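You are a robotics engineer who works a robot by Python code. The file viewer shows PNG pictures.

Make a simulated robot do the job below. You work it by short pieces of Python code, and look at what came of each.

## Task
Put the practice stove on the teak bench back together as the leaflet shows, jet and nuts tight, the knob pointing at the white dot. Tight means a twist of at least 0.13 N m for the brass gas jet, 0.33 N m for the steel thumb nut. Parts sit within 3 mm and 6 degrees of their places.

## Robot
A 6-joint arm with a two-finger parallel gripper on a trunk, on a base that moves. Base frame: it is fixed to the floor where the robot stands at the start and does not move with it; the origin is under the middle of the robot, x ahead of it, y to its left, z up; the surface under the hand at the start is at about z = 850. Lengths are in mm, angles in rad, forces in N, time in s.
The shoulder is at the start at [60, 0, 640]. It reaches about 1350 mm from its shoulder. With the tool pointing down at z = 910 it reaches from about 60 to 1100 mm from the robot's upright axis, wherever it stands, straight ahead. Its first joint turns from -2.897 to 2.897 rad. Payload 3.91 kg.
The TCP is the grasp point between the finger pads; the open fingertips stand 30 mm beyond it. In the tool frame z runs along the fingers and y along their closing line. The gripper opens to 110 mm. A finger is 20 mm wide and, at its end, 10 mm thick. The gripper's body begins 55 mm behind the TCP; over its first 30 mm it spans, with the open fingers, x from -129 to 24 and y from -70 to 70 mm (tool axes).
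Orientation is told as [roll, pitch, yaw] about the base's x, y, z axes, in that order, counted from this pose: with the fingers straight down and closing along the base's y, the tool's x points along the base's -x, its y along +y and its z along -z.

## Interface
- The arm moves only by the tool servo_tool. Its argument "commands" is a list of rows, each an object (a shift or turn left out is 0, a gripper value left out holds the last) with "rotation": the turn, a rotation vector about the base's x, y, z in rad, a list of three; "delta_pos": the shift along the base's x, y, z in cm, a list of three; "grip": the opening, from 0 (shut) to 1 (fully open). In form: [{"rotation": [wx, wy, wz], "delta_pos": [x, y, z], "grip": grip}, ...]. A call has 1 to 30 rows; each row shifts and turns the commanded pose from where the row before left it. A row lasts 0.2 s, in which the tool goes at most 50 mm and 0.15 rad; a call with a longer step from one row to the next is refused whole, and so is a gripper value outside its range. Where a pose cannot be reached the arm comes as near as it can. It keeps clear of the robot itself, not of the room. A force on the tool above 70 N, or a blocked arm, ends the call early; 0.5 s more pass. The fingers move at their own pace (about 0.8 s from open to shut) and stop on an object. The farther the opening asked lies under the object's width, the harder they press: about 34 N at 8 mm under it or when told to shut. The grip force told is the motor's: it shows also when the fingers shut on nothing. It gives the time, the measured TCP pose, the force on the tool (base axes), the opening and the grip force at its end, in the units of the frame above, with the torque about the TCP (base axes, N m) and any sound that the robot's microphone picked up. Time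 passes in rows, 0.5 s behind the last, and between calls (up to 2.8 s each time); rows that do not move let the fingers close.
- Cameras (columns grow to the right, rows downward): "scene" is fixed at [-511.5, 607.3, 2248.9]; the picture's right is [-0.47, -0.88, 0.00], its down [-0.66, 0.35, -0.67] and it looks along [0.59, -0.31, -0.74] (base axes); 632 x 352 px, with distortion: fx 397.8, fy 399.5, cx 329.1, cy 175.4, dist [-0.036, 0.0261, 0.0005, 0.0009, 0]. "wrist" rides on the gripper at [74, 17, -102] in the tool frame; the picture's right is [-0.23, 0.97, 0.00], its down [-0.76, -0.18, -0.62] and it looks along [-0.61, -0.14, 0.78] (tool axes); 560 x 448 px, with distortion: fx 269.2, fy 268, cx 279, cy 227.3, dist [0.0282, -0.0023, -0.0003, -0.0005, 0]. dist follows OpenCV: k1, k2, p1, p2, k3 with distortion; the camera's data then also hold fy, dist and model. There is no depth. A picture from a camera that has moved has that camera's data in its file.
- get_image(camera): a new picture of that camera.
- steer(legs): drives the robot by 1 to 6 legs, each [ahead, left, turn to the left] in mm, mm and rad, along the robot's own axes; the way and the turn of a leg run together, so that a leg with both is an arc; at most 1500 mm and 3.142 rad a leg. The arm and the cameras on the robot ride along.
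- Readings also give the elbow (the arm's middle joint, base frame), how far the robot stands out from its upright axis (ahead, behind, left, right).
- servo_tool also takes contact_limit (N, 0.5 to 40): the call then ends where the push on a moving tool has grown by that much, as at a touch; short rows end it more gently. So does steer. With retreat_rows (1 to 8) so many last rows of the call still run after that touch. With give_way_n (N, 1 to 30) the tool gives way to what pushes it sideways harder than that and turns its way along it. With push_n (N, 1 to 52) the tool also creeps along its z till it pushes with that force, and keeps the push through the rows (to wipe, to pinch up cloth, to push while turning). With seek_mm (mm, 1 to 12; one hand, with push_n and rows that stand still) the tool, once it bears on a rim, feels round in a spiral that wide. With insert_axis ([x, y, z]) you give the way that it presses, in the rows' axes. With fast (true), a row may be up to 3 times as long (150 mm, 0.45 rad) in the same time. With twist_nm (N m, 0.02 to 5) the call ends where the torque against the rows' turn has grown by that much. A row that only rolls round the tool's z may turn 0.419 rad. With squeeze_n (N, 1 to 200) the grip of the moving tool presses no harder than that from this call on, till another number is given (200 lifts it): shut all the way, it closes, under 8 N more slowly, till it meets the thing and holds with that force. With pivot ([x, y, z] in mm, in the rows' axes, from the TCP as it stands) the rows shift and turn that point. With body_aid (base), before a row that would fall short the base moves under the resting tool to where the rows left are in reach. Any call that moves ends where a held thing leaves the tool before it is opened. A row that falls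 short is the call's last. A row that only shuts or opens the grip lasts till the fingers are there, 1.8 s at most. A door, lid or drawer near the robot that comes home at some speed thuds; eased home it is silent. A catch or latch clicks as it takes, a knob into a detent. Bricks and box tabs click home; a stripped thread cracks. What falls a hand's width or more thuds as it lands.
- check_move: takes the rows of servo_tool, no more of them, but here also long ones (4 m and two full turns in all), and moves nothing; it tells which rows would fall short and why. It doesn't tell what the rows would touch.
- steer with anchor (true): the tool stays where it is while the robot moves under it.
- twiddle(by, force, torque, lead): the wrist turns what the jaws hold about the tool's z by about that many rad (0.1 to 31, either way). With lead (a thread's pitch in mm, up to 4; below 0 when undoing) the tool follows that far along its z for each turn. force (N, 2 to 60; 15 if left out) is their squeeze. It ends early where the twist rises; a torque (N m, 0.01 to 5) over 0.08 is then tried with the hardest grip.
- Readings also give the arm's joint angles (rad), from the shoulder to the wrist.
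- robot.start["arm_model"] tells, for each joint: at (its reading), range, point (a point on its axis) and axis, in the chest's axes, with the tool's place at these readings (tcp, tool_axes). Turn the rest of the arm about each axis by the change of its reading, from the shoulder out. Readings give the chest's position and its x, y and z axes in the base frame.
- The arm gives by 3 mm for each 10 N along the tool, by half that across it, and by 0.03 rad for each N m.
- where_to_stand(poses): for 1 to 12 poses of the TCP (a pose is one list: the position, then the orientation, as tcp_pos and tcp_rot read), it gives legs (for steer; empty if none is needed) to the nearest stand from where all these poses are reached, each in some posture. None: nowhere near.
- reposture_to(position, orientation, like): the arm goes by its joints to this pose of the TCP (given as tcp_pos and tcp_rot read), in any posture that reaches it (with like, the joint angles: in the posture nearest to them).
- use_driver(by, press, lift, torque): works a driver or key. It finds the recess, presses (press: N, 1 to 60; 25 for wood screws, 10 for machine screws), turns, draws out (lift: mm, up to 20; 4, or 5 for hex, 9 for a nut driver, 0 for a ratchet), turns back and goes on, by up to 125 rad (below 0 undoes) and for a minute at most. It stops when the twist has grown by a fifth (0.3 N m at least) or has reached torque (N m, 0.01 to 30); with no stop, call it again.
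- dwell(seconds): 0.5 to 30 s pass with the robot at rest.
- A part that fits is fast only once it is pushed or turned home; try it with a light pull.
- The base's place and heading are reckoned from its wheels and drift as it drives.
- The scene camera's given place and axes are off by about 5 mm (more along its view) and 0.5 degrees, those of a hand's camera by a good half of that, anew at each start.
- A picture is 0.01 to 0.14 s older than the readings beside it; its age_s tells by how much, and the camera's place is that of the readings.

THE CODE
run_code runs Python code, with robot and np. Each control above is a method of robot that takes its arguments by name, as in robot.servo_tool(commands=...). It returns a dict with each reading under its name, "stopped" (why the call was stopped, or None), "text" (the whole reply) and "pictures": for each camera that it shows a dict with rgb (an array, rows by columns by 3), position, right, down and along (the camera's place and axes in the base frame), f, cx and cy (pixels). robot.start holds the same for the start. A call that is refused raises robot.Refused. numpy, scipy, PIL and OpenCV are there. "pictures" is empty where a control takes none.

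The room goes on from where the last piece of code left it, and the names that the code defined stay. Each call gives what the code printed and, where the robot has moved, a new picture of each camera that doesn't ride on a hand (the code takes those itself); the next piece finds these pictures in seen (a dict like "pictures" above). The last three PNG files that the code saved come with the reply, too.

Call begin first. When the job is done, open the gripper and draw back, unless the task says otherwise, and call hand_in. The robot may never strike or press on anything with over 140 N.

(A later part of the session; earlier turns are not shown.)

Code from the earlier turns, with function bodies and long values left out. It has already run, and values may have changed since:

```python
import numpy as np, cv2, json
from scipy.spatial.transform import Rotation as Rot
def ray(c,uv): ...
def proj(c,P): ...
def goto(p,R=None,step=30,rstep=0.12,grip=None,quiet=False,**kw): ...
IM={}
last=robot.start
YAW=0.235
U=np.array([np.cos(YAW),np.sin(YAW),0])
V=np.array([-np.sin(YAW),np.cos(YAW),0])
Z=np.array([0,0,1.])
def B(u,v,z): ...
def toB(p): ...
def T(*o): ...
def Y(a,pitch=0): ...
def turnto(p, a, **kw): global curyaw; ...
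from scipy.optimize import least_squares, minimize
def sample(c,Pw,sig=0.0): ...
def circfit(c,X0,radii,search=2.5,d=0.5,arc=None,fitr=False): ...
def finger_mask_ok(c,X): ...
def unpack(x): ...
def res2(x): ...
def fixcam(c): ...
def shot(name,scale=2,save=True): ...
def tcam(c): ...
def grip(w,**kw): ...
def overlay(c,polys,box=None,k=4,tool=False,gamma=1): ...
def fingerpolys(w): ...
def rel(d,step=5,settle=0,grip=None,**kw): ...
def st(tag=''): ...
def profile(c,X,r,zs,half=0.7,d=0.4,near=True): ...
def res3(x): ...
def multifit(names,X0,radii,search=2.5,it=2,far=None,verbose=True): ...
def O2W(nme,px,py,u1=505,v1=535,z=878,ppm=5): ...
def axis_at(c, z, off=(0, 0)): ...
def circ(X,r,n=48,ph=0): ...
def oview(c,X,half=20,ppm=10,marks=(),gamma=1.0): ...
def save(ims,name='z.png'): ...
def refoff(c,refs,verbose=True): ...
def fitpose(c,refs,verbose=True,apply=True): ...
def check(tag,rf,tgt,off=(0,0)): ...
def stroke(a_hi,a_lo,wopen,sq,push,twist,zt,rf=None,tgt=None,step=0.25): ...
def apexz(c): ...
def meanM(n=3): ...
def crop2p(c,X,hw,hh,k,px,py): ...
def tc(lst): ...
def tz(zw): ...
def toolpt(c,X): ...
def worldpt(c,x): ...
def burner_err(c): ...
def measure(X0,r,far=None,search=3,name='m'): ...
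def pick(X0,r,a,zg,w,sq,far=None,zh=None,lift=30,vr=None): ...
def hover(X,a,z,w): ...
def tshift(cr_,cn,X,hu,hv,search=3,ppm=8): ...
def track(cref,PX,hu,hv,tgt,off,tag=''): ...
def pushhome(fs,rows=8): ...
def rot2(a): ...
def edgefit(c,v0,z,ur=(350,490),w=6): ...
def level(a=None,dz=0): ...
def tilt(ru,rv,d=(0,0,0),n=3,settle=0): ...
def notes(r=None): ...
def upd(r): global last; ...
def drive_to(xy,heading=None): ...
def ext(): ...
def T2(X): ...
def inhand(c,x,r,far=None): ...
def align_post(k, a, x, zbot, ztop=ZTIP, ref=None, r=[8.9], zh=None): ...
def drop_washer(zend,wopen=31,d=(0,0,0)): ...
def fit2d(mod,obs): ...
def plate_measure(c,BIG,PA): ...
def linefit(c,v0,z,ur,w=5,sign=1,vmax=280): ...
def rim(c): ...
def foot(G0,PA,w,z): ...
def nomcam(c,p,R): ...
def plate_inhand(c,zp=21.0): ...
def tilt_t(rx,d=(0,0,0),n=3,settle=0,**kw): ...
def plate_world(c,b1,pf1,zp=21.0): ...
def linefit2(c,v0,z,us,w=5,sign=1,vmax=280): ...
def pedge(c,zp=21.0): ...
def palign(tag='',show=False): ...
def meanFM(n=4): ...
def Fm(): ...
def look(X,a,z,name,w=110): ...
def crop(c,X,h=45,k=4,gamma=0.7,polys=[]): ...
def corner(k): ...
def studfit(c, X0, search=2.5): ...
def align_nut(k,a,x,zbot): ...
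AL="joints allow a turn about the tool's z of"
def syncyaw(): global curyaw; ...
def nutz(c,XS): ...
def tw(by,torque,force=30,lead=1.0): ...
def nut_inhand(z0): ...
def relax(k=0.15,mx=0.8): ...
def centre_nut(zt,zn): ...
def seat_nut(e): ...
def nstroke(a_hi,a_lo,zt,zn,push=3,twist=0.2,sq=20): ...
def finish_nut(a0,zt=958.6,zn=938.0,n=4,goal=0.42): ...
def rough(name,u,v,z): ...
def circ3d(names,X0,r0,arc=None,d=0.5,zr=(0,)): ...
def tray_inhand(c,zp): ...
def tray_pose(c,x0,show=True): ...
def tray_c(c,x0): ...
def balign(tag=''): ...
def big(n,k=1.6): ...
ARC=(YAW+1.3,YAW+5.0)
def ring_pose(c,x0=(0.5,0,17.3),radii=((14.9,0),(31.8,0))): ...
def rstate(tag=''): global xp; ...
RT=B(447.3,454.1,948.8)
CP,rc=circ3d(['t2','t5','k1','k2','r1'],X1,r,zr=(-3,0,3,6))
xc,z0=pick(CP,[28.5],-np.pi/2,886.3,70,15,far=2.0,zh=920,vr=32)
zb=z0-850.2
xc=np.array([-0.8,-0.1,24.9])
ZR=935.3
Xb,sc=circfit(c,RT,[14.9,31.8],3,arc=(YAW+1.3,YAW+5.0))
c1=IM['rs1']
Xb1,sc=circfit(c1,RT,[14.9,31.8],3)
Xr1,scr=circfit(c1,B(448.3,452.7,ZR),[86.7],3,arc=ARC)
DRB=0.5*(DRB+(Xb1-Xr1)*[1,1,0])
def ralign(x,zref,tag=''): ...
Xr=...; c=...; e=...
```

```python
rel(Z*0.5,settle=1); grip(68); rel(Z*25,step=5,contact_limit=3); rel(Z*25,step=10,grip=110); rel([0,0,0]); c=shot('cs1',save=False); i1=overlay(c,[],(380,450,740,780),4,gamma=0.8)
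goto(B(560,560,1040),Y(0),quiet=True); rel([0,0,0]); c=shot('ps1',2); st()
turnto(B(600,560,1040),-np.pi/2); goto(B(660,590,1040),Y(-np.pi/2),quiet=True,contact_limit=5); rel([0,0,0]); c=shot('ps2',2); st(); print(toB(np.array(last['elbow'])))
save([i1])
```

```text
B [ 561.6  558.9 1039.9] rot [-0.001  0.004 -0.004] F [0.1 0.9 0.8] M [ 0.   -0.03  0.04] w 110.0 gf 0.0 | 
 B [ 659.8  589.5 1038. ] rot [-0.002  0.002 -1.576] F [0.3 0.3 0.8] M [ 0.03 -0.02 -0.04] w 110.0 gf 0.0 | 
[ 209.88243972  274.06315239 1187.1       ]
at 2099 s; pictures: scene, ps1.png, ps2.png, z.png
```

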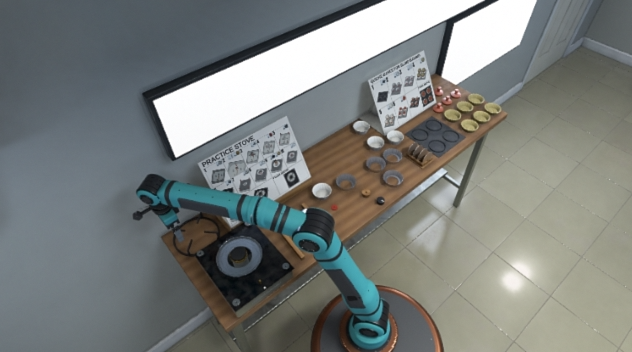

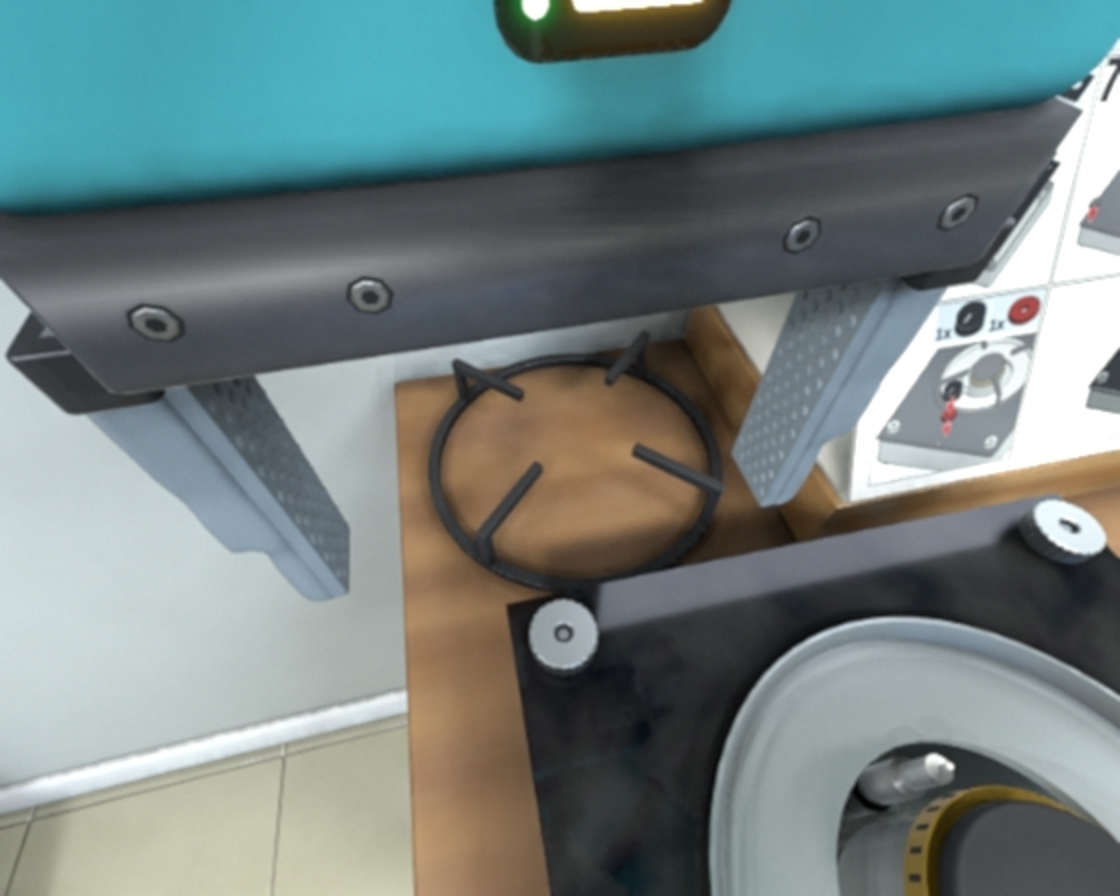

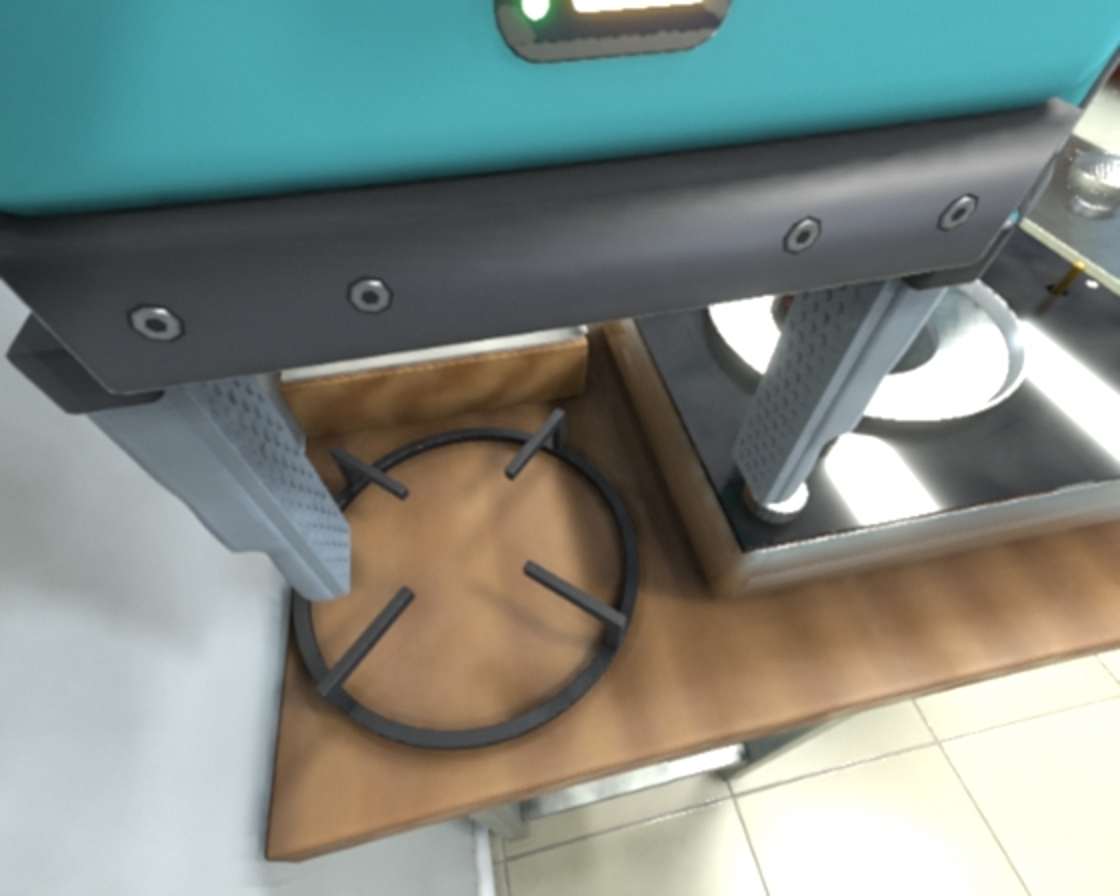

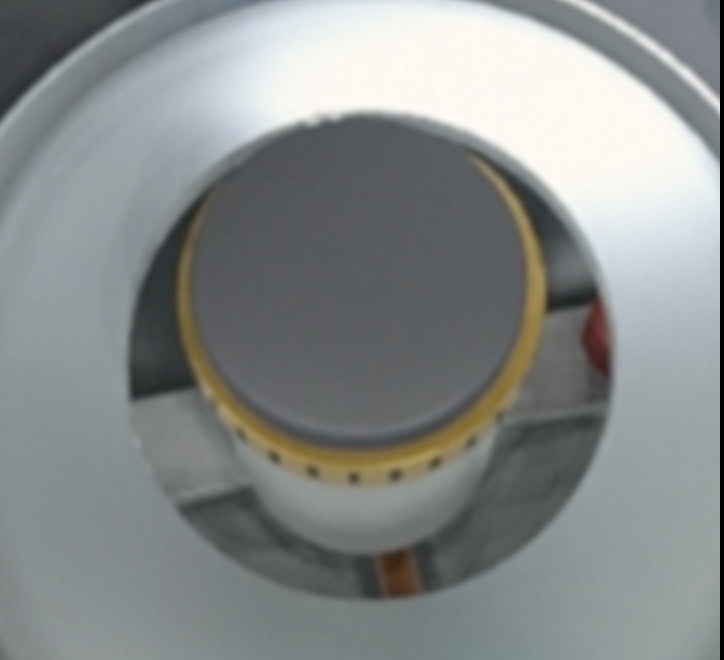

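```python
# tips and outer tops: FL, FR, BR, BL
tips={'FL':T(('ps1',537,467),('ps2',531,567)),'FR':T(('ps1',638,449),('ps2',511,472)),'BR':T(('ps1',610,380),('ps2',405,492)),'BL':T(('ps1',520,393),('ps2',408,592))}
outs={'FL':T(('ps1',481,537),('ps2',623,621)),'FR':T(('ps1',720,487),('ps2',560,411)),'BR':T(('ps1',645,334),('ps2',335,451)),'BL':T(('ps1',456,361),('ps2',322,691))}
SC=np.mean(list(outs.values()),0); print(toB(SC),toB(np.mean(list(tips.values()),0)))
for k in tips:
    d=toB(outs[k]-SC); t=toB(tips[k]-SC); print(k,'r_out %.1f ang %.3f'%(np.hypot(*d[:2]),np.arctan2(d[1],d[0])),'r_tip %.1f ang %.3f'%(np.hypot(*t[:2]),np.arctan2(t[1],t[0])))
save([oview(IM[n],SC*[1,1,0]+Z*857,120,4,gamma=0.7) for n in['ps1','ps2']])
save([overlay(IM['ps2'],[],(280,390,660,760),8,gamma=0.6)],'z2.png')
```

```text
[664.  547.4 891. ] [[-0.4, 0.4], [-0.3, -0.5]]
[663.4 487.5 890. ] [[-0.5, 0.6], [-0.4, -0.7]]
[722.1 486.7 889.5] [[-0.4, 0.5], [-0.4, -0.7]]
[723.7 545.8 890.5] [[-0.3, 0.3], [-0.3, -0.5]]
[627.8 584.1 890.6] [[0.5, -0.4], [0.5, 0.6]]
[626.2 453.  893.3] [[0.5, -0.5], [0.3, 0.5]]
[759.2 449.8 890.7] [[0.0, -0.1], [0.0, 0.1]]
[761.2 582.  891.9] [[-0.5, 0.5], [-0.6, -0.9]]
[693.59879856 517.23017051 891.59852393] [693.2795173  516.87056356 890.25116983]
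FL r_out 93.8 ang 2.348 r_tip 42.3 ang 2.347
FR r_out 93.1 ang -2.380 r_tip 42.4 ang -2.365
BR r_out 94.0 ang -0.799 r_tip 41.8 ang -0.819
BL r_out 93.6 ang 0.764 r_tip 41.5 ang 0.760
at 2099 s; pictures: z.png, z2.png
```

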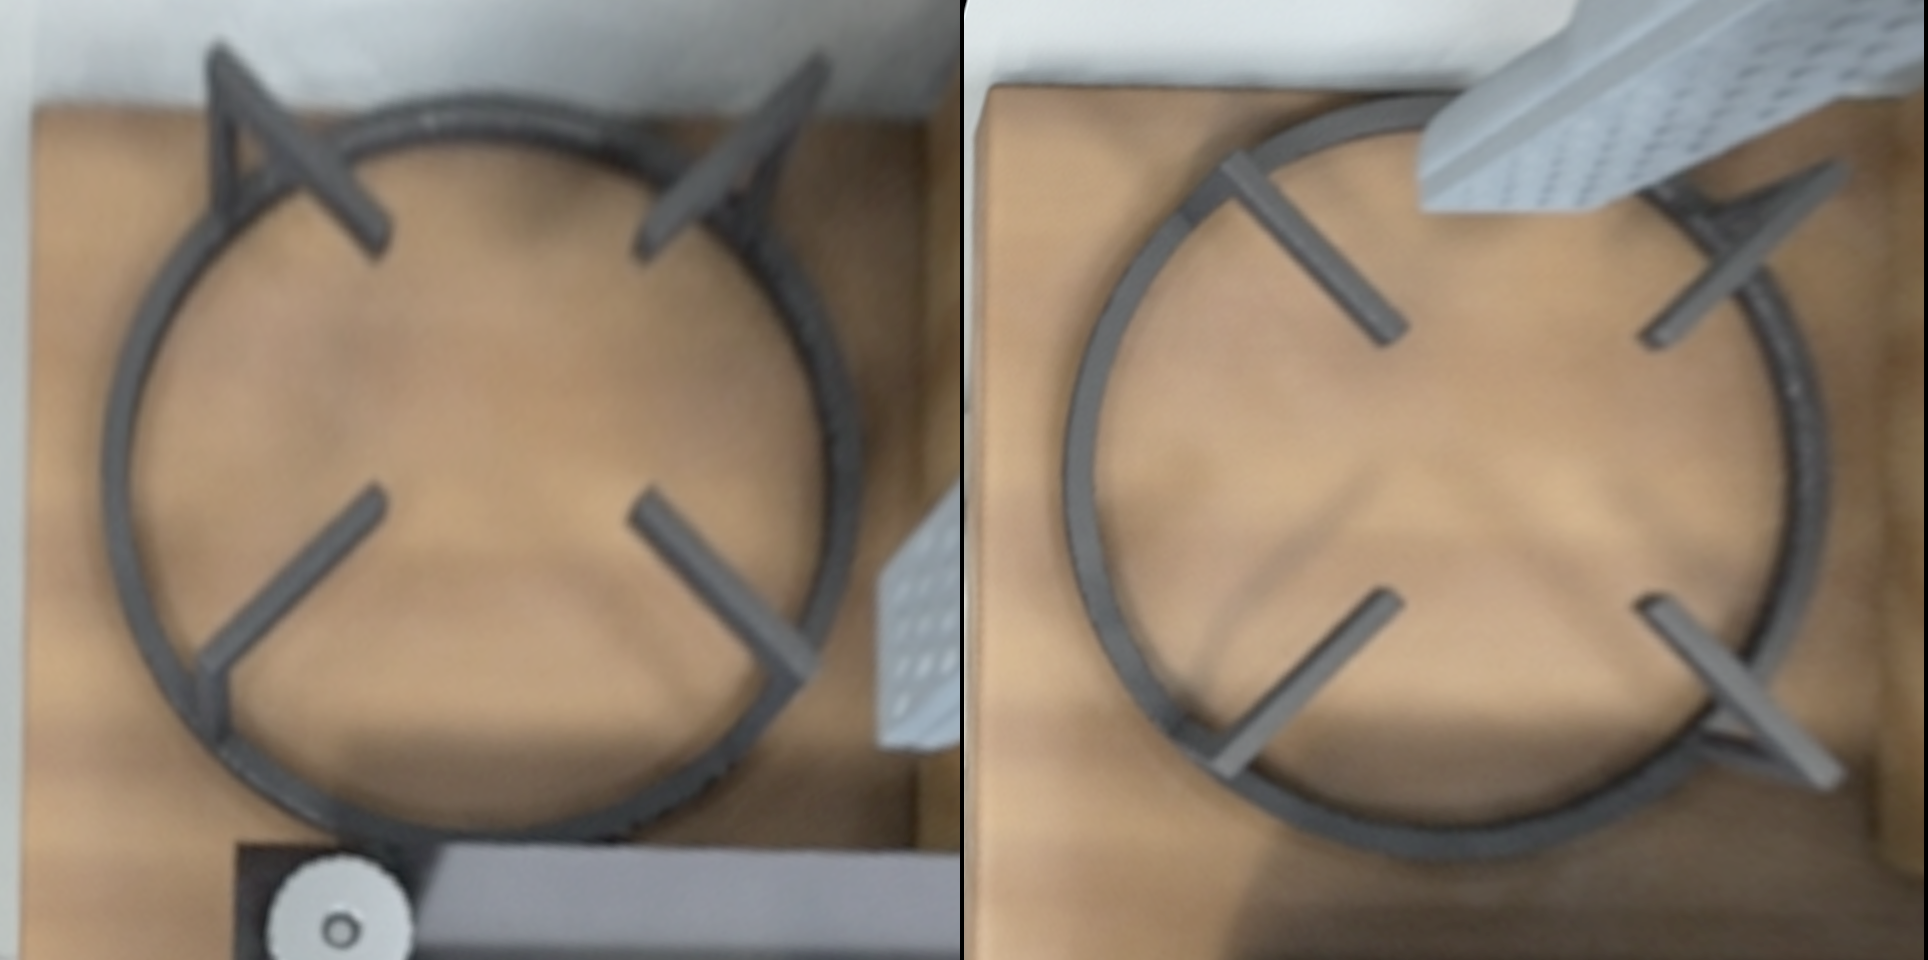

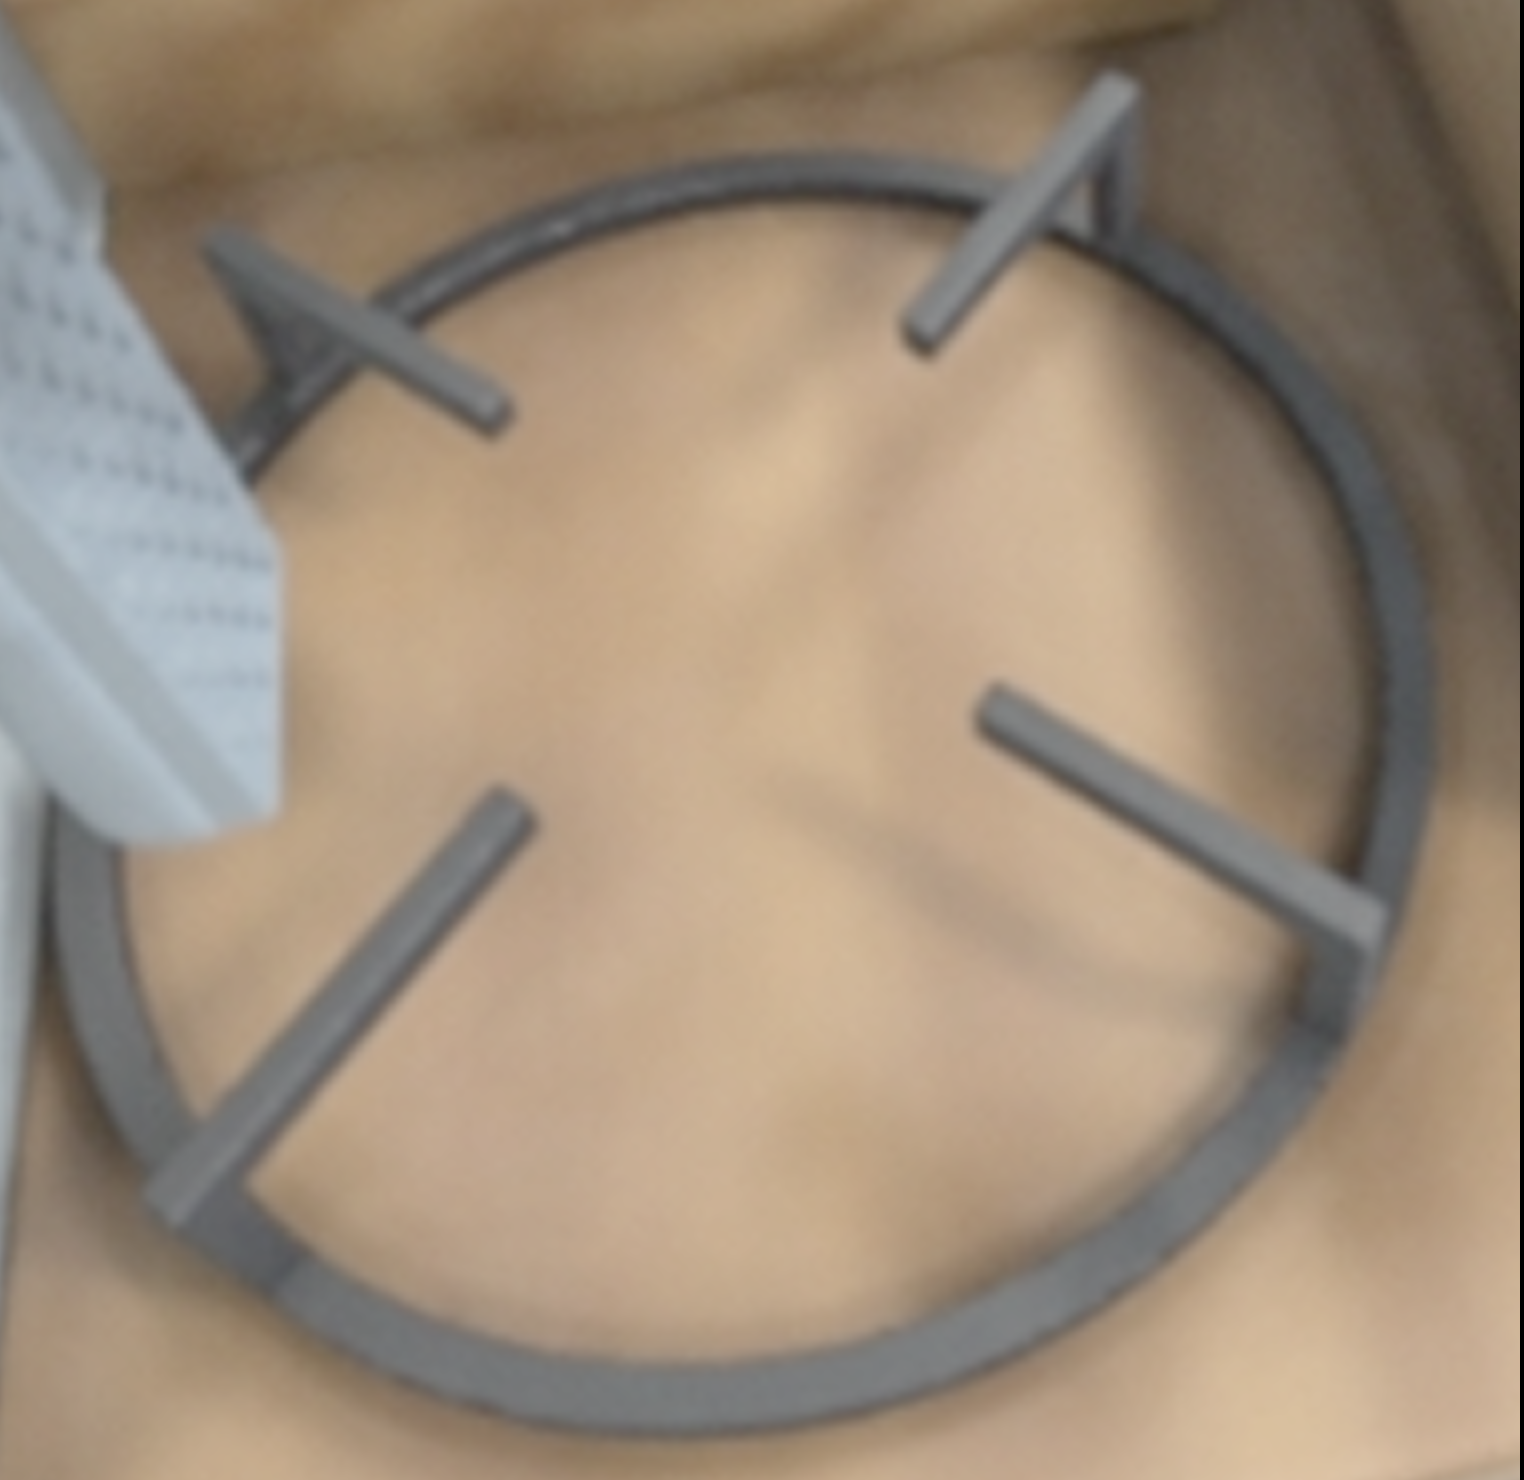

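```python
cs=seen['scene']
def on_u(c,uv,u0):
    d=ray(c,uv)[0]; p=np.array(c['position']); t=(u0-p@U)/(d@U); return toB(p+d*t).round(0)
for uv in[(175,161),(143,93),(300,108)]: print(uv,on_u(cs,uv,790),on_u(cs,uv,760))
print('sheet BL',toB(rough('ps1',850,502,906)),'block',toB(rough('ps2',587,395,850.2)),toB(rough('ps2',310,438,850.2)),'bench corner',toB(rough('ps2',266,858,850.2)),toB(rough('ps1',395,383,850.2)))
SI,ri_=circ3d(['ps1','ps2'],SC*[1,1,0]+Z*857,88.3,zr=(-1,0,1)); SO,ro_=circ3d(['ps1','ps2'],SC*[1,1,0]+Z*857,95.3,zr=(-1,0,1))
c=IM['ps2']; v=SC-c['position']; a0=np.arctan2(v[1],v[0])
print(circfit(c,SC*[1,1,0]+Z*857,[88.3],1.5,arc=(a0+np.pi-0.6,a0+np.pi+0.6),fitr=True)[2])
I=np.array([sample(c,np.array([SC*[1,1,0]+Z*857+V*r_+U*du for du in range(-4,5)])).mean() for r_ in np.arange(84,100,0.5)]); print(dict(zip(np.arange(84,100,0.5),I.round())))
I=np.array([sample(c,np.array([SC*[1,1,0]+Z*857-U*r_+V*du for du in range(-4,5)])).mean() for r_ in np.arange(82,100,0.5)]); print(dict(zip(np.arange(82,100,0.5),I.round())))
```

```text
(175, 161) [ 790.  463. 1190.] [ 760.  469. 1218.]
(143, 93) [ 790.  475. 1503.] [ 760.  481. 1522.]
(300, 108) [ 790. -128. 1125.] [ 760. -106. 1154.]
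sheet BL [595.32504809 400.37170648 906.        ] block [594.6743543  404.41178834 850.2       ] [789.5423767  398.78266342 850.2       ] bench corner [794.81236243 629.56447778 850.2       ] [794.42904249 629.82936815 850.2       ]
[694.87 516.86 853.16] r 87.23 sc 3.8
[694.14 517.79 858.3 ] r 95.26 sc 3.4
88.12603493127675
{np.float64(84.0): np.float64(113.0), np.float64(84.5): np.float64(111.0), np.float64(85.0): np.float64(109.0), np.float64(85.5): np.float64(108.0), np.float64(86.0): np.float64(106.0), np.float64(86.5): np.float64(103.0), np.float64(87.0): np.float64(96.0), np.float64(87.5): np.float64(87.0), np.float64(88.0): np.float64(80.0), np.float64(88.5): np.float64(77.0), np.float64(89.0): np.float64(76.0), np.float64(89.5): np.float64(77.0), np.float64(90.0): np.float64(78.0), np.float64(90.5): np.float64(78.0), np.float64(91.0): np.float64(78.0), np.float64(91.5): np.float64(78.0), np.float64(92.0): np.float64(78.0), np.float64(92.5): np.float64(78.0), np.float64(93.0): np.float64(78.0), np.float64(93.5): np.float64(75.0), np.float64(94.0): np.float64(69.0), np.float64(94.5): np.float64(62.0), np.float64(95.0): np.float64(59.0), np.float64(95.5): np.float64(65.0), np.float64(96.0): np.float64(76.0), np.float64(96.5): np.float64(86.0), np.float64(97.0): np.float64(91.0), np.float64(97.5): np.float64(94.0), np.float64(98.0): np.float64(97.0), np.float64(98.5): np.float64(101.0), np.float64(99.0): np.float64(106.0), np.float64(99.5): np.float64(112.0)}
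{np.float64(82.0): np.float64(51.0), np.float64(82.5): np.float64(48.0), np.float64(83.0): np.float64(45.0), np.float64(83.5): np.float64(42.0), np.float64(84.0): np.float64(40.0), np.float64(84.5): np.float64(37.0), np.float64(85.0): np.float64(34.0), np.float64(85.5): np.float64(31.0), np.float64(86.0): np.float64(27.0), np.float64(86.5): np.float64(26.0), np.float64(87.0): np.float64(25.0), np.float64(87.5): np.float64(27.0), np.float64(88.0): np.float64(30.0), np.float64(88.5): np.float64(33.0), np.float64(89.0): np.float64(36.0), np.float64(89.5): np.float64(38.0), np.float64(90.0): np.float64(39.0), np.float64(90.5): np.float64(39.0), np.float64(91.0): np.float64(39.0), np.float64(91.5): np.float64(39.0), np.float64(92.0): np.float64(39.0), np.float64(92.5): np.float64(39.0), np.float64(93.0): np.float64(39.0), np.float64(93.5): np.float64(38.0), np.float64(94.0): np.float64(37.0), np.float64(94.5): np.float64(36.0), np.float64(95.0): np.float64(35.0), np.float64(95.5): np.float64(34.0), np.float64(96.0): np.float64(34.0), np.float64(96.5): np.float64(35.0), np.float64(97.0): np.float64(35.0), np.float64(97.5): np.float64(36.0), np.float64(98.0): np.float64(37.0), np.float64(98.5): np.float64(38.0), np.float64(99.0): np.float64(39.0), np.float64(99.5): np.float64(40.0)}
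at 2099 s; pictures: none, as the robot has not moved
```

```python
SA=np.mean([2.348-3*np.pi/4,-2.380+3*np.pi/4,-0.799+np.pi/4,0.764-np.pi/4]); print(SA)
aS=3*np.pi/4+SA
goto(B(520,570,1040),Y(-np.pi/2),quiet=True); turnto(B(520,570,1040),aS,grip=48/110)
goto(B(680,540,1010),Y(aS),step=20,quiet=True,contact_limit=5); st(); print(last[AL])
goto(SC*[1,1,0]+Z*945,Y(aS),step=10,quiet=True,contact_limit=4); rel([0,0,0]); st(); c=shot('ps3',2)
```

```text
-0.016750000000000015
 B [ 680.3  542.  1010.5] rot [ 0.000e+00 -1.000e-03  2.335e+00] F [ 0.6  0.4 -0.4] M [0.   0.02 0.03] w 47.9 gf 0.2 | 
[4.712, -1.222]
 B [693.9 515.5 944.7] rot [ 0.004 -0.003  2.344] F [-0.7  0.6 -0.2] M [-0.   -0.05 -0.01] w 47.9 gf 0.0 |
at 2118 s; pictures: scene, ps3.png
```

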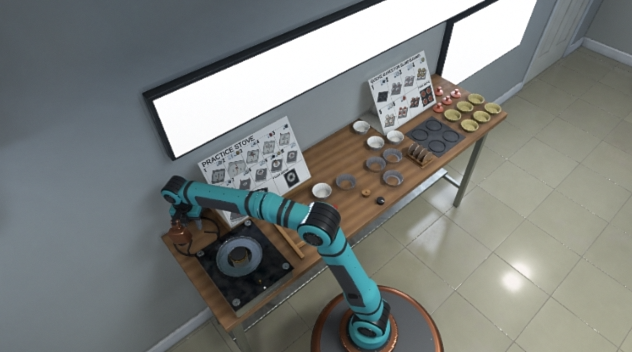

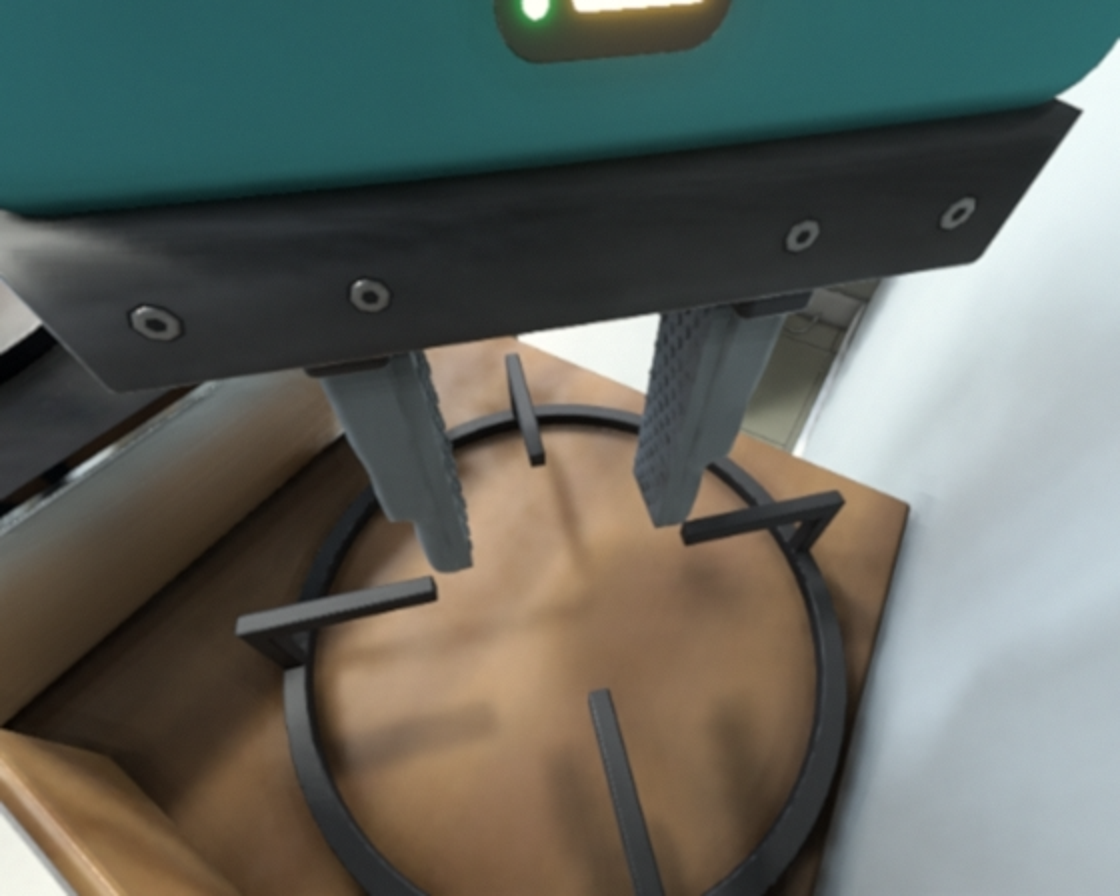

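```python
Bm=np.array([U,V,Z])
def sup_edges(dm):
    ri,ro,hr,hp,rt,hw=dm; Ps=[];Ns=[]
    th=np.linspace(0,2*np.pi,96,endpoint=False); th=th[np.abs(((th+np.pi/4)%(np.pi/2))-np.pi/4)>0.12]; e=np.stack([np.cos(th),np.sin(th),0*th],-1)
    for r in(ri,ro): Ps.append(e*r+[0,0,hr]); Ns.append(e)
    for k in range(4):
        a=np.array([np.cos(k*np.pi/2),np.sin(k*np.pi/2),0]); n=np.array([-a[1],a[0],0]); s=np.linspace(rt+2,ro-3,14)
        for sg in(1,-1): Ps.append(s[:,None]*a+n*hw*sg+[0,0,hp]); Ns.append(np.tile(n,(14,1)))
        for r in(rt,ro): Ps.append(r*a+np.linspace(-1.5,1.5,4)[:,None]*n+[0,0,hp]); Ns.append(np.tile(a,(4,1)))
    return np.vstack(Ps),np.vstack(Ns)
def sup_world(x,P_): return (x[:3]+Rot.from_rotvec([x[3],x[4],0]).apply(Rot.from_rotvec([0,0,x[5]]).apply(P_)))@Bm
def sup_score(c,x,dm,d=0.5):
    P_,N_=sup_edges(dm); Pw=sup_world(x,P_); uv=proj(c,Pw); ok=(uv[:,0]>2)&(uv[:,0]<557)&(uv[:,1]>2)&(uv[:,1]<290)
    g=np.linalg.norm(sample(c,sup_world(x,P_+N_*d))-sample(c,sup_world(x,P_-N_*d)),axis=-1); return (np.sqrt(g)*ok).mean()
def nm(f,x0,st_,it=1500):
    o=minimize(f,x0,method='Nelder-Mead',options=dict(xatol=.002,fatol=.0005,maxfev=it,initial_simplex=np.vstack([x0,x0+np.diag(st_)]))); return o.x,-o.fun
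dm=np.array([87.5,95.3,7.5,41,40.5,2.7]); xs={}
for n in['ps1','ps2','ps3']:
    best=max((nm(lambda y:-sup_score(IM[n],np.r_[y[0],y[1],850.2,0,0,y[2]],dm),np.array([693.6+du,517.1+dv,np.pi/4+SA]),[1,1,.01],300) for du in(-1,1) for dv in(-1,1)),key=lambda t:t[1]); xs[n]=best[0]; print(n,best)
def f(y): return -sum(sup_score(IM[n],np.r_[y[6+2*i],y[7+2*i],850.2,0,0,y[12]],y[:6]) for i,n in enumerate(xs))
y,sc=nm(f,np.r_[dm,np.concatenate([xs[n][:2] for n in xs]),xs['ps3'][2]],[.5]*12+[.005],3000); print(y.round(3),sc); dm=y[:6]
XSUP=np.r_[y[10],y[11],850.2,0,0,y[12]]
def sup_show(c,x,box=(200,300,900,896),k=3): return overlay(c,[p for p in sup_world(x,sup_edges(dm)[0])],box,k,gamma=0.7)
save([sup_show(IM['ps3'],XSUP,k=4)])
```

```text
ps1 (array([694.75640276, 517.0600859 ,   0.77149242]), np.float64(3.5313846571588234))
ps2 (array([693.85880779, 516.28572641,   0.76907042]), np.float64(4.021809636431383))
ps3 (array([694.92487361, 516.45771813,   0.77068671]), np.float64(4.636007072325115))
[ 88.096  95.2     7.249  41.082  40.38    2.888 694.698 516.98  693.873
 516.236 694.804 516.228   0.769] 12.430842030920537
at 2118 s; pictures: z.png
```

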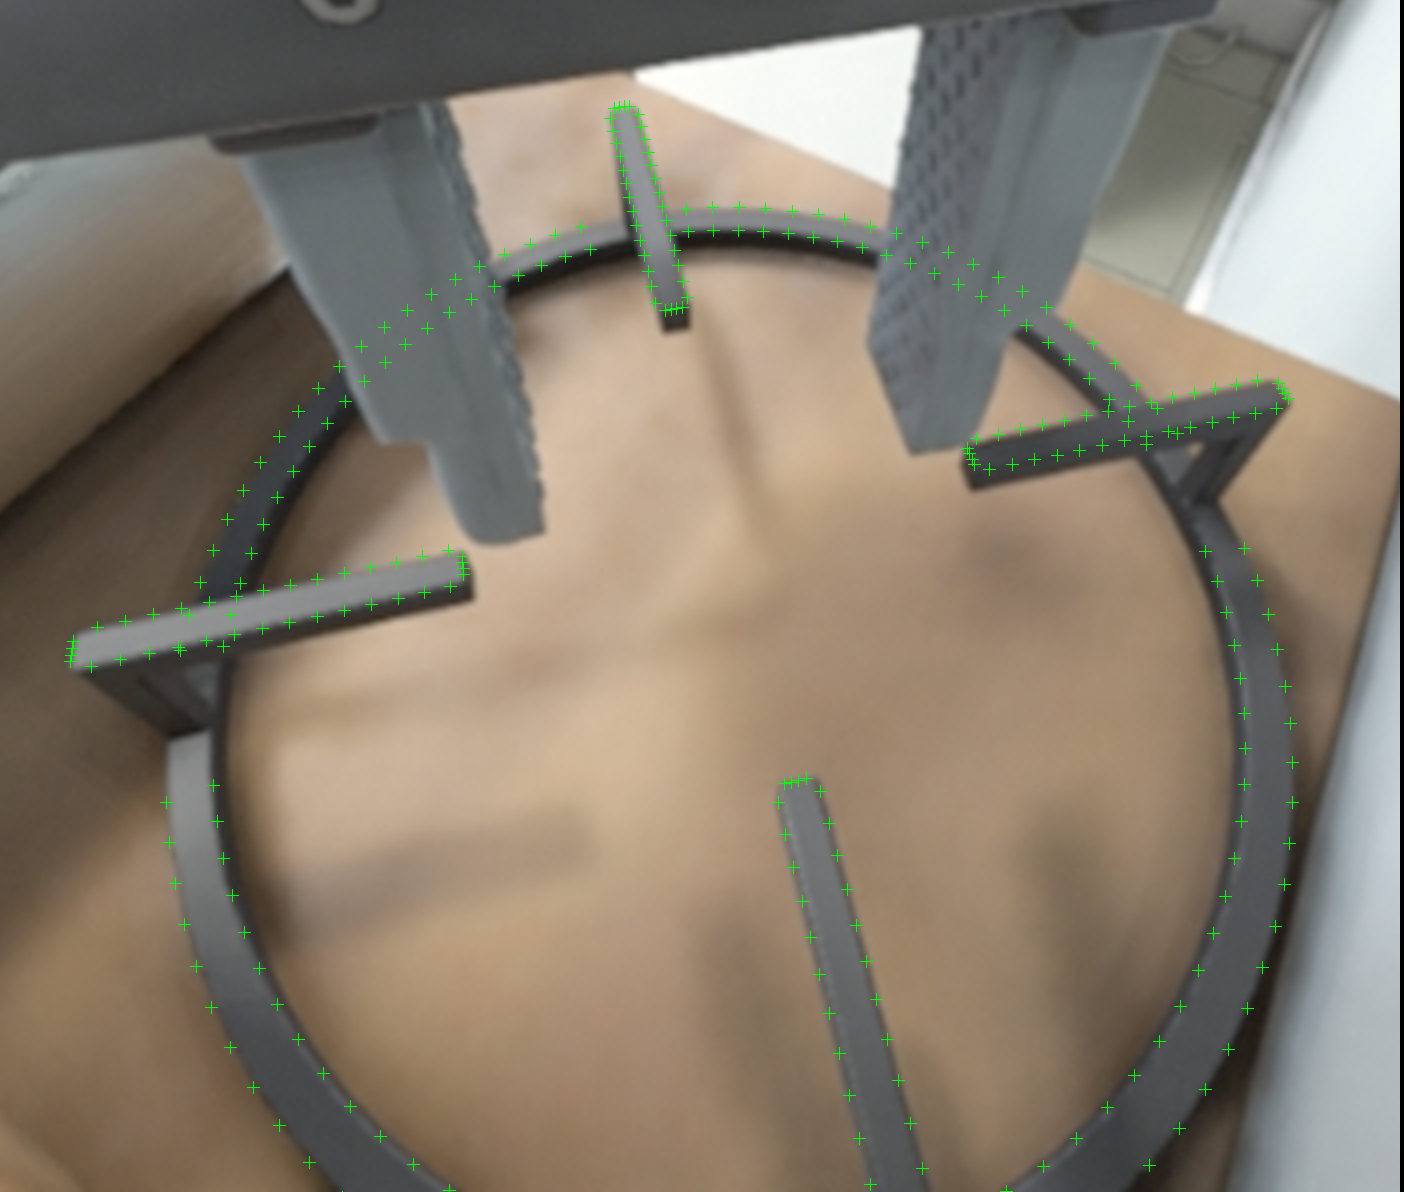

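```python
def sup_fit(c,x0,free=(0,1,5)):
    x0=np.array(x0,float); fr=list(free); st_=np.array([1,1,1,.01,.01,.01])[fr]
    def f(y): x=x0.copy(); x[fr]=y; return -sup_score(c,x,dm)
    y,sc=nm(f,x0[fr],st_,900); y,sc=nm(f,y,st_*0.5,600); x=x0.copy(); x[fr]=y; return x,sc
c=IM['ps3']; e=axis_at(c,888)-B(XSUP[0],XSUP[1],888); print(toB(e))
rel(-e+Z*(926-c['p'][2]),step=4,settle=1,contact_limit=3); c=shot('m',save=False); XSUP,sc=sup_fit(c,XSUP); e=axis_at(c,888)-B(XSUP[0],XSUP[1],888); print(toB(e),sc)
rel(-e*0.8+Z*(911.6-c['p'][2]),step=3,settle=1,contact_limit=3); st(); c=shot('m',save=False); XSUP,sc=sup_fit(c,XSUP); e=axis_at(c,888)-B(XSUP[0],XSUP[1],888); print(toB(e),sc,c['p'][2])
if not last['stopped']:
    for w in(57,61,65):
        upd(robot.servo_tool(commands=[{'grip':w/110}]+[{'delta_pos':[0,0,0]}]*2,squeeze_n=200)); st('w%d'%w)
    c0=shot('pg5',save=False); z0=c0['p'][2]
    def sup_inhand(c,x0=None):
        d=nomcam(c,B(0,0,0),Y(0)); x,sc=sup_fit(d,[0,0,850.2-z0,0,0,0] if x0 is None else x0,(0,1,2,3,4,5)); print('  sup inhand',x.round(3),'sc %.1f'%sc); return x,sup_show(d,x,k=2)
    xh0,i0=sup_inhand(c0)
    rel(Z*8+U*-3,step=2,settle=2); st('lift'); c=shot('pg6',save=False); xh,i1=sup_inhand(c,xh0); save([i0,i1])
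```

```text
[-0.84769298 -1.11591428  0.        ]
[-0.25912243  0.52456102  0.        ] 4.8531342776300805
 B [694.4 516.9 911.7] rot [ 0.004 -0.003  2.344] F [ 0.6 -0.6  0.3] M [-0.01 -0.02  0.01] w 47.9 gf 0.1 | 
[0.43142562 0.42346888 0.        ] 5.018021259797728 911.3430050425757
w57 B [694.5 516.9 912.1] rot [-3.000e-03 -2.000e-03  2.345e+00] F [-0.4 -1.1 -0.3] M [-0.   -0.01 -0.02] w 56.9 gf 0.1 | 
w61 B [694.3 516.5 911.9] rot [-1.000e-03 -2.000e-03  2.345e+00] F [0.4 1.4 2.1] M [-0.03  0.04 -0.04] w 59.4 gf 0.2 | 
w65 B [694.6 516.7 911.9] rot [-1.000e-03 -2.000e-03  2.345e+00] F [ 0.1 -0.3 -1.2] M [-0.01 -0.06  0.01] w 60.7 gf 0.1 | 
  sup inhand [-8.7000e-02  3.1700e-01 -6.0993e+01  2.0000e-03  2.0000e-03 -2.0000e-03] sc 4.8
lift B [691.4 516.8 918.6] rot [ 1.000e-03 -3.000e-03  2.341e+00] F [-0.1  0.6 -3.8] M [ 0.01 -0.01  0.  ] w 60.7 gf 0.1 | 
  sup inhand [-2.1300e-01  4.0600e-01 -6.0891e+01  4.0000e-03  3.0000e-03 -2.0000e-03] sc 5.1
at 2131 s; pictures: scene, z.png
```

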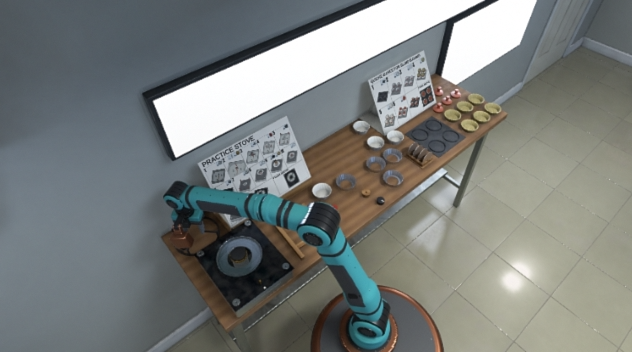

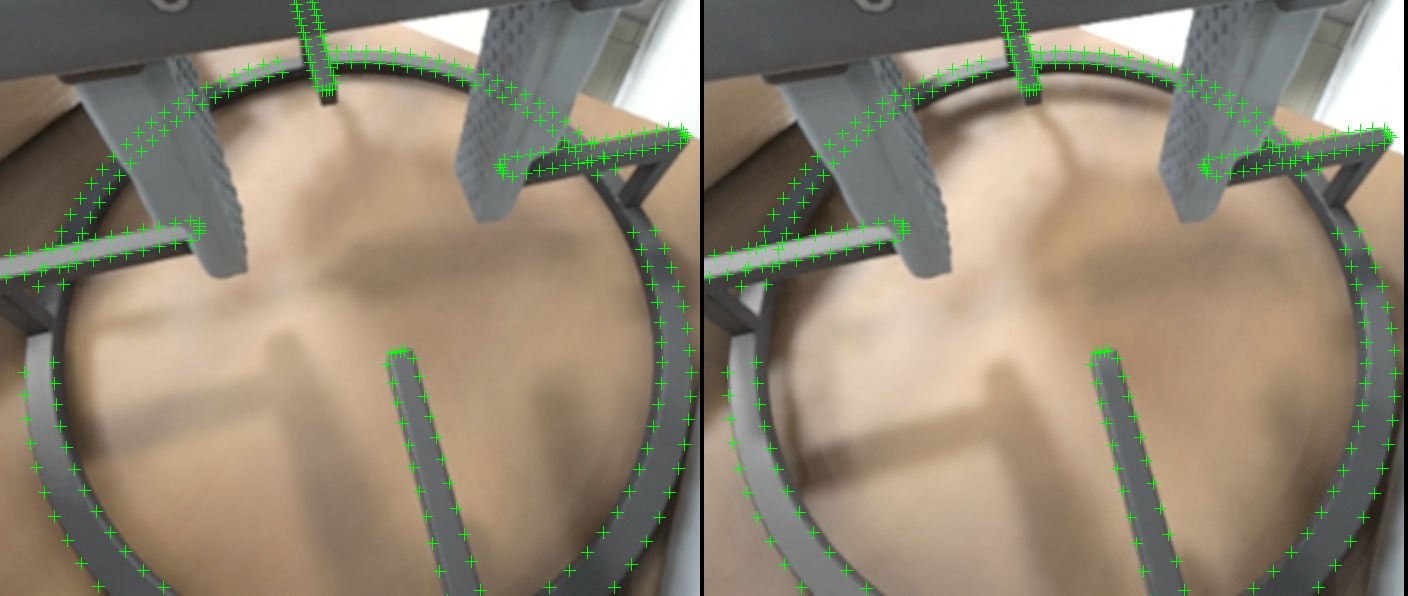

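```python
rel(Z*6,step=6); rel(Z*-6,step=6); upd(robot.dwell(seconds=3)); c=shot('m',save=False); xh2,i1=sup_inhand(c,xh)
if np.abs(xh2[:3]-xh[:3]).max()<0.5:
    goto(B(685,522,975),Y(aS),step=6,quiet=True,contact_limit=5); st()
    if not last['stopped']:
        goto(B(680,535,1035),Y(aS),step=10,quiet=True)
        goto(B(500,520,1035),Y(aS),step=15,quiet=True)
        goto(B(448,453,1030),Y(aS),step=12,quiet=True); rel([0,0,0],settle=2); st()
        c=shot('pg7',2); xh2,i1=sup_inhand(c,xh)
```

```text
sup inhand [-2.3100e-01  4.2100e-01 -6.0912e+01  3.0000e-03  4.0000e-03 -2.0000e-03] sc 5.0
 B [685.6 524.2 973.8] rot [0.    0.008 2.343] F [ 0.8 -0.3 -4.8] M [0.02 0.01 0.02] w 60.7 gf 0.0 | 
 B [ 449.8  452.3 1028.5] rot [ 3.000e-03 -1.000e-03  2.346e+00] F [ 0.2 -0.5 -3.7] M [-0.02  0.    0.01] w 60.7 gf 0.0 | 
  sup inhand [-9.7000e-02  2.2200e-01 -6.0831e+01  5.0000e-03  1.0000e-03  2.0000e-03] sc 4.6
at 2145 s; pictures: scene, pg7.png
```

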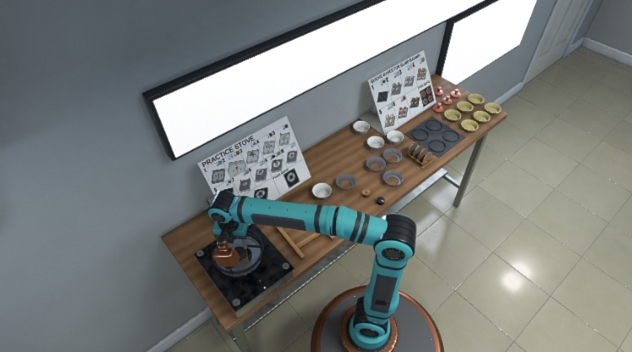

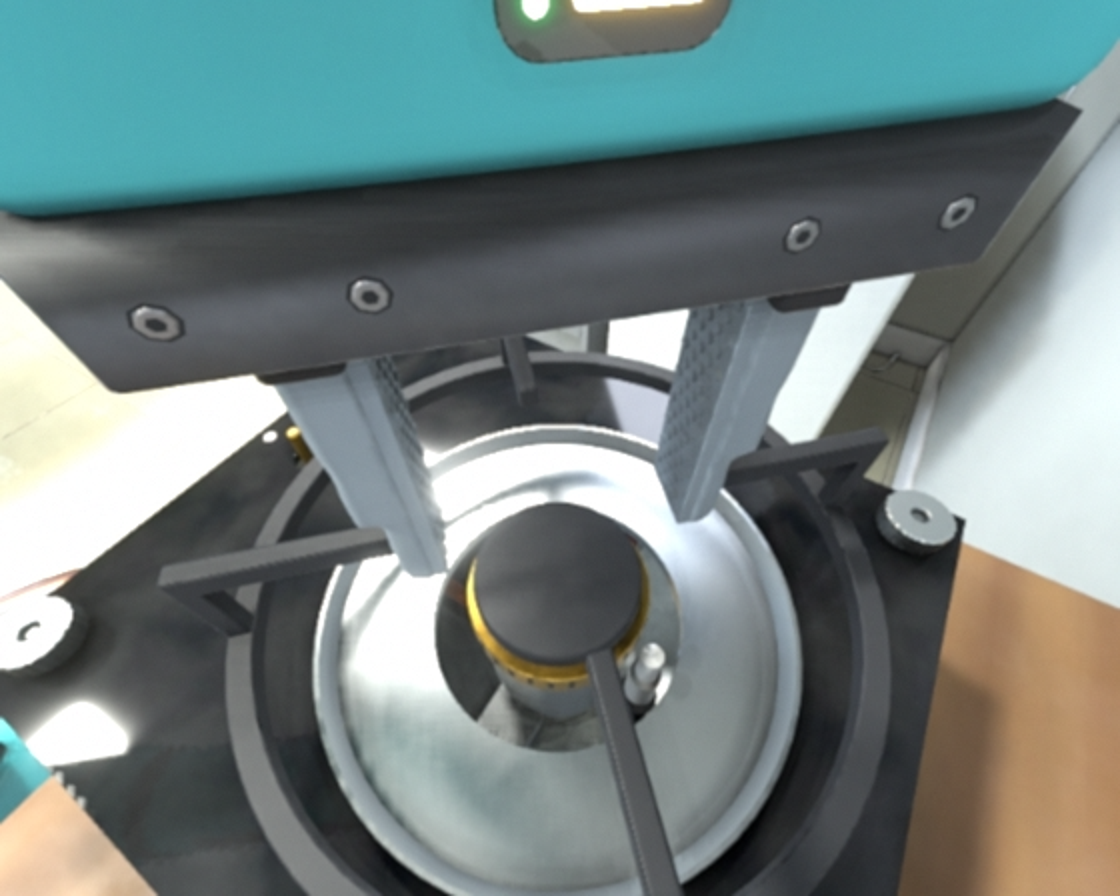

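```python
xsu=np.array([0.15,0.3])
def salign(tag='',rfit=False):
    c=shot('m',save=False); Xr,sc=circfit(c,B(448.2,452.8,ZR),[86.6],3.5,arc=(YAW+aS+1.2,YAW+aS+5.1)); e=axis_at(c,ZR,xsu)-Xr
    print(tag,'tray',toB(Xr)[:2].round(1),'sc %.1f'%sc,'err',toB(e)[:2].round(2),'z %.1f'%c['p'][2]); return c,e,Xr
c,e,Xr=salign()
rel(-e*0.9+Z*(1010-c['p'][2]),step=4,settle=1); c,e,Xr=salign()
rel(-e*0.7+Z*(1002-c['p'][2]),step=3,settle=1); c,e,Xr=salign(); st()
save([overlay(c,[circ(Xr,86.6,90)],(150,290,970,896),4,gamma=0.7)])
```

```text
tray [447.2 453.2] sc 9.4 err [ 1.71 -1.68] z 1028.8
 tray [446.8 453.3] sc 7.1 err [-0.49  0.1 ] z 1010.7
 tray [447.1 455.3] sc 7.1 err [ 0.87 -1.79] z 1002.3
 B [ 447.9  454.5 1002.6] rot [ 3.000e-03 -1.000e-03  2.346e+00] F [ 0.6 -0.4 -3.1] M [-0.   -0.01  0.  ] w 60.7 gf 0.0 |
at 2148 s; pictures: scene, z.png
```

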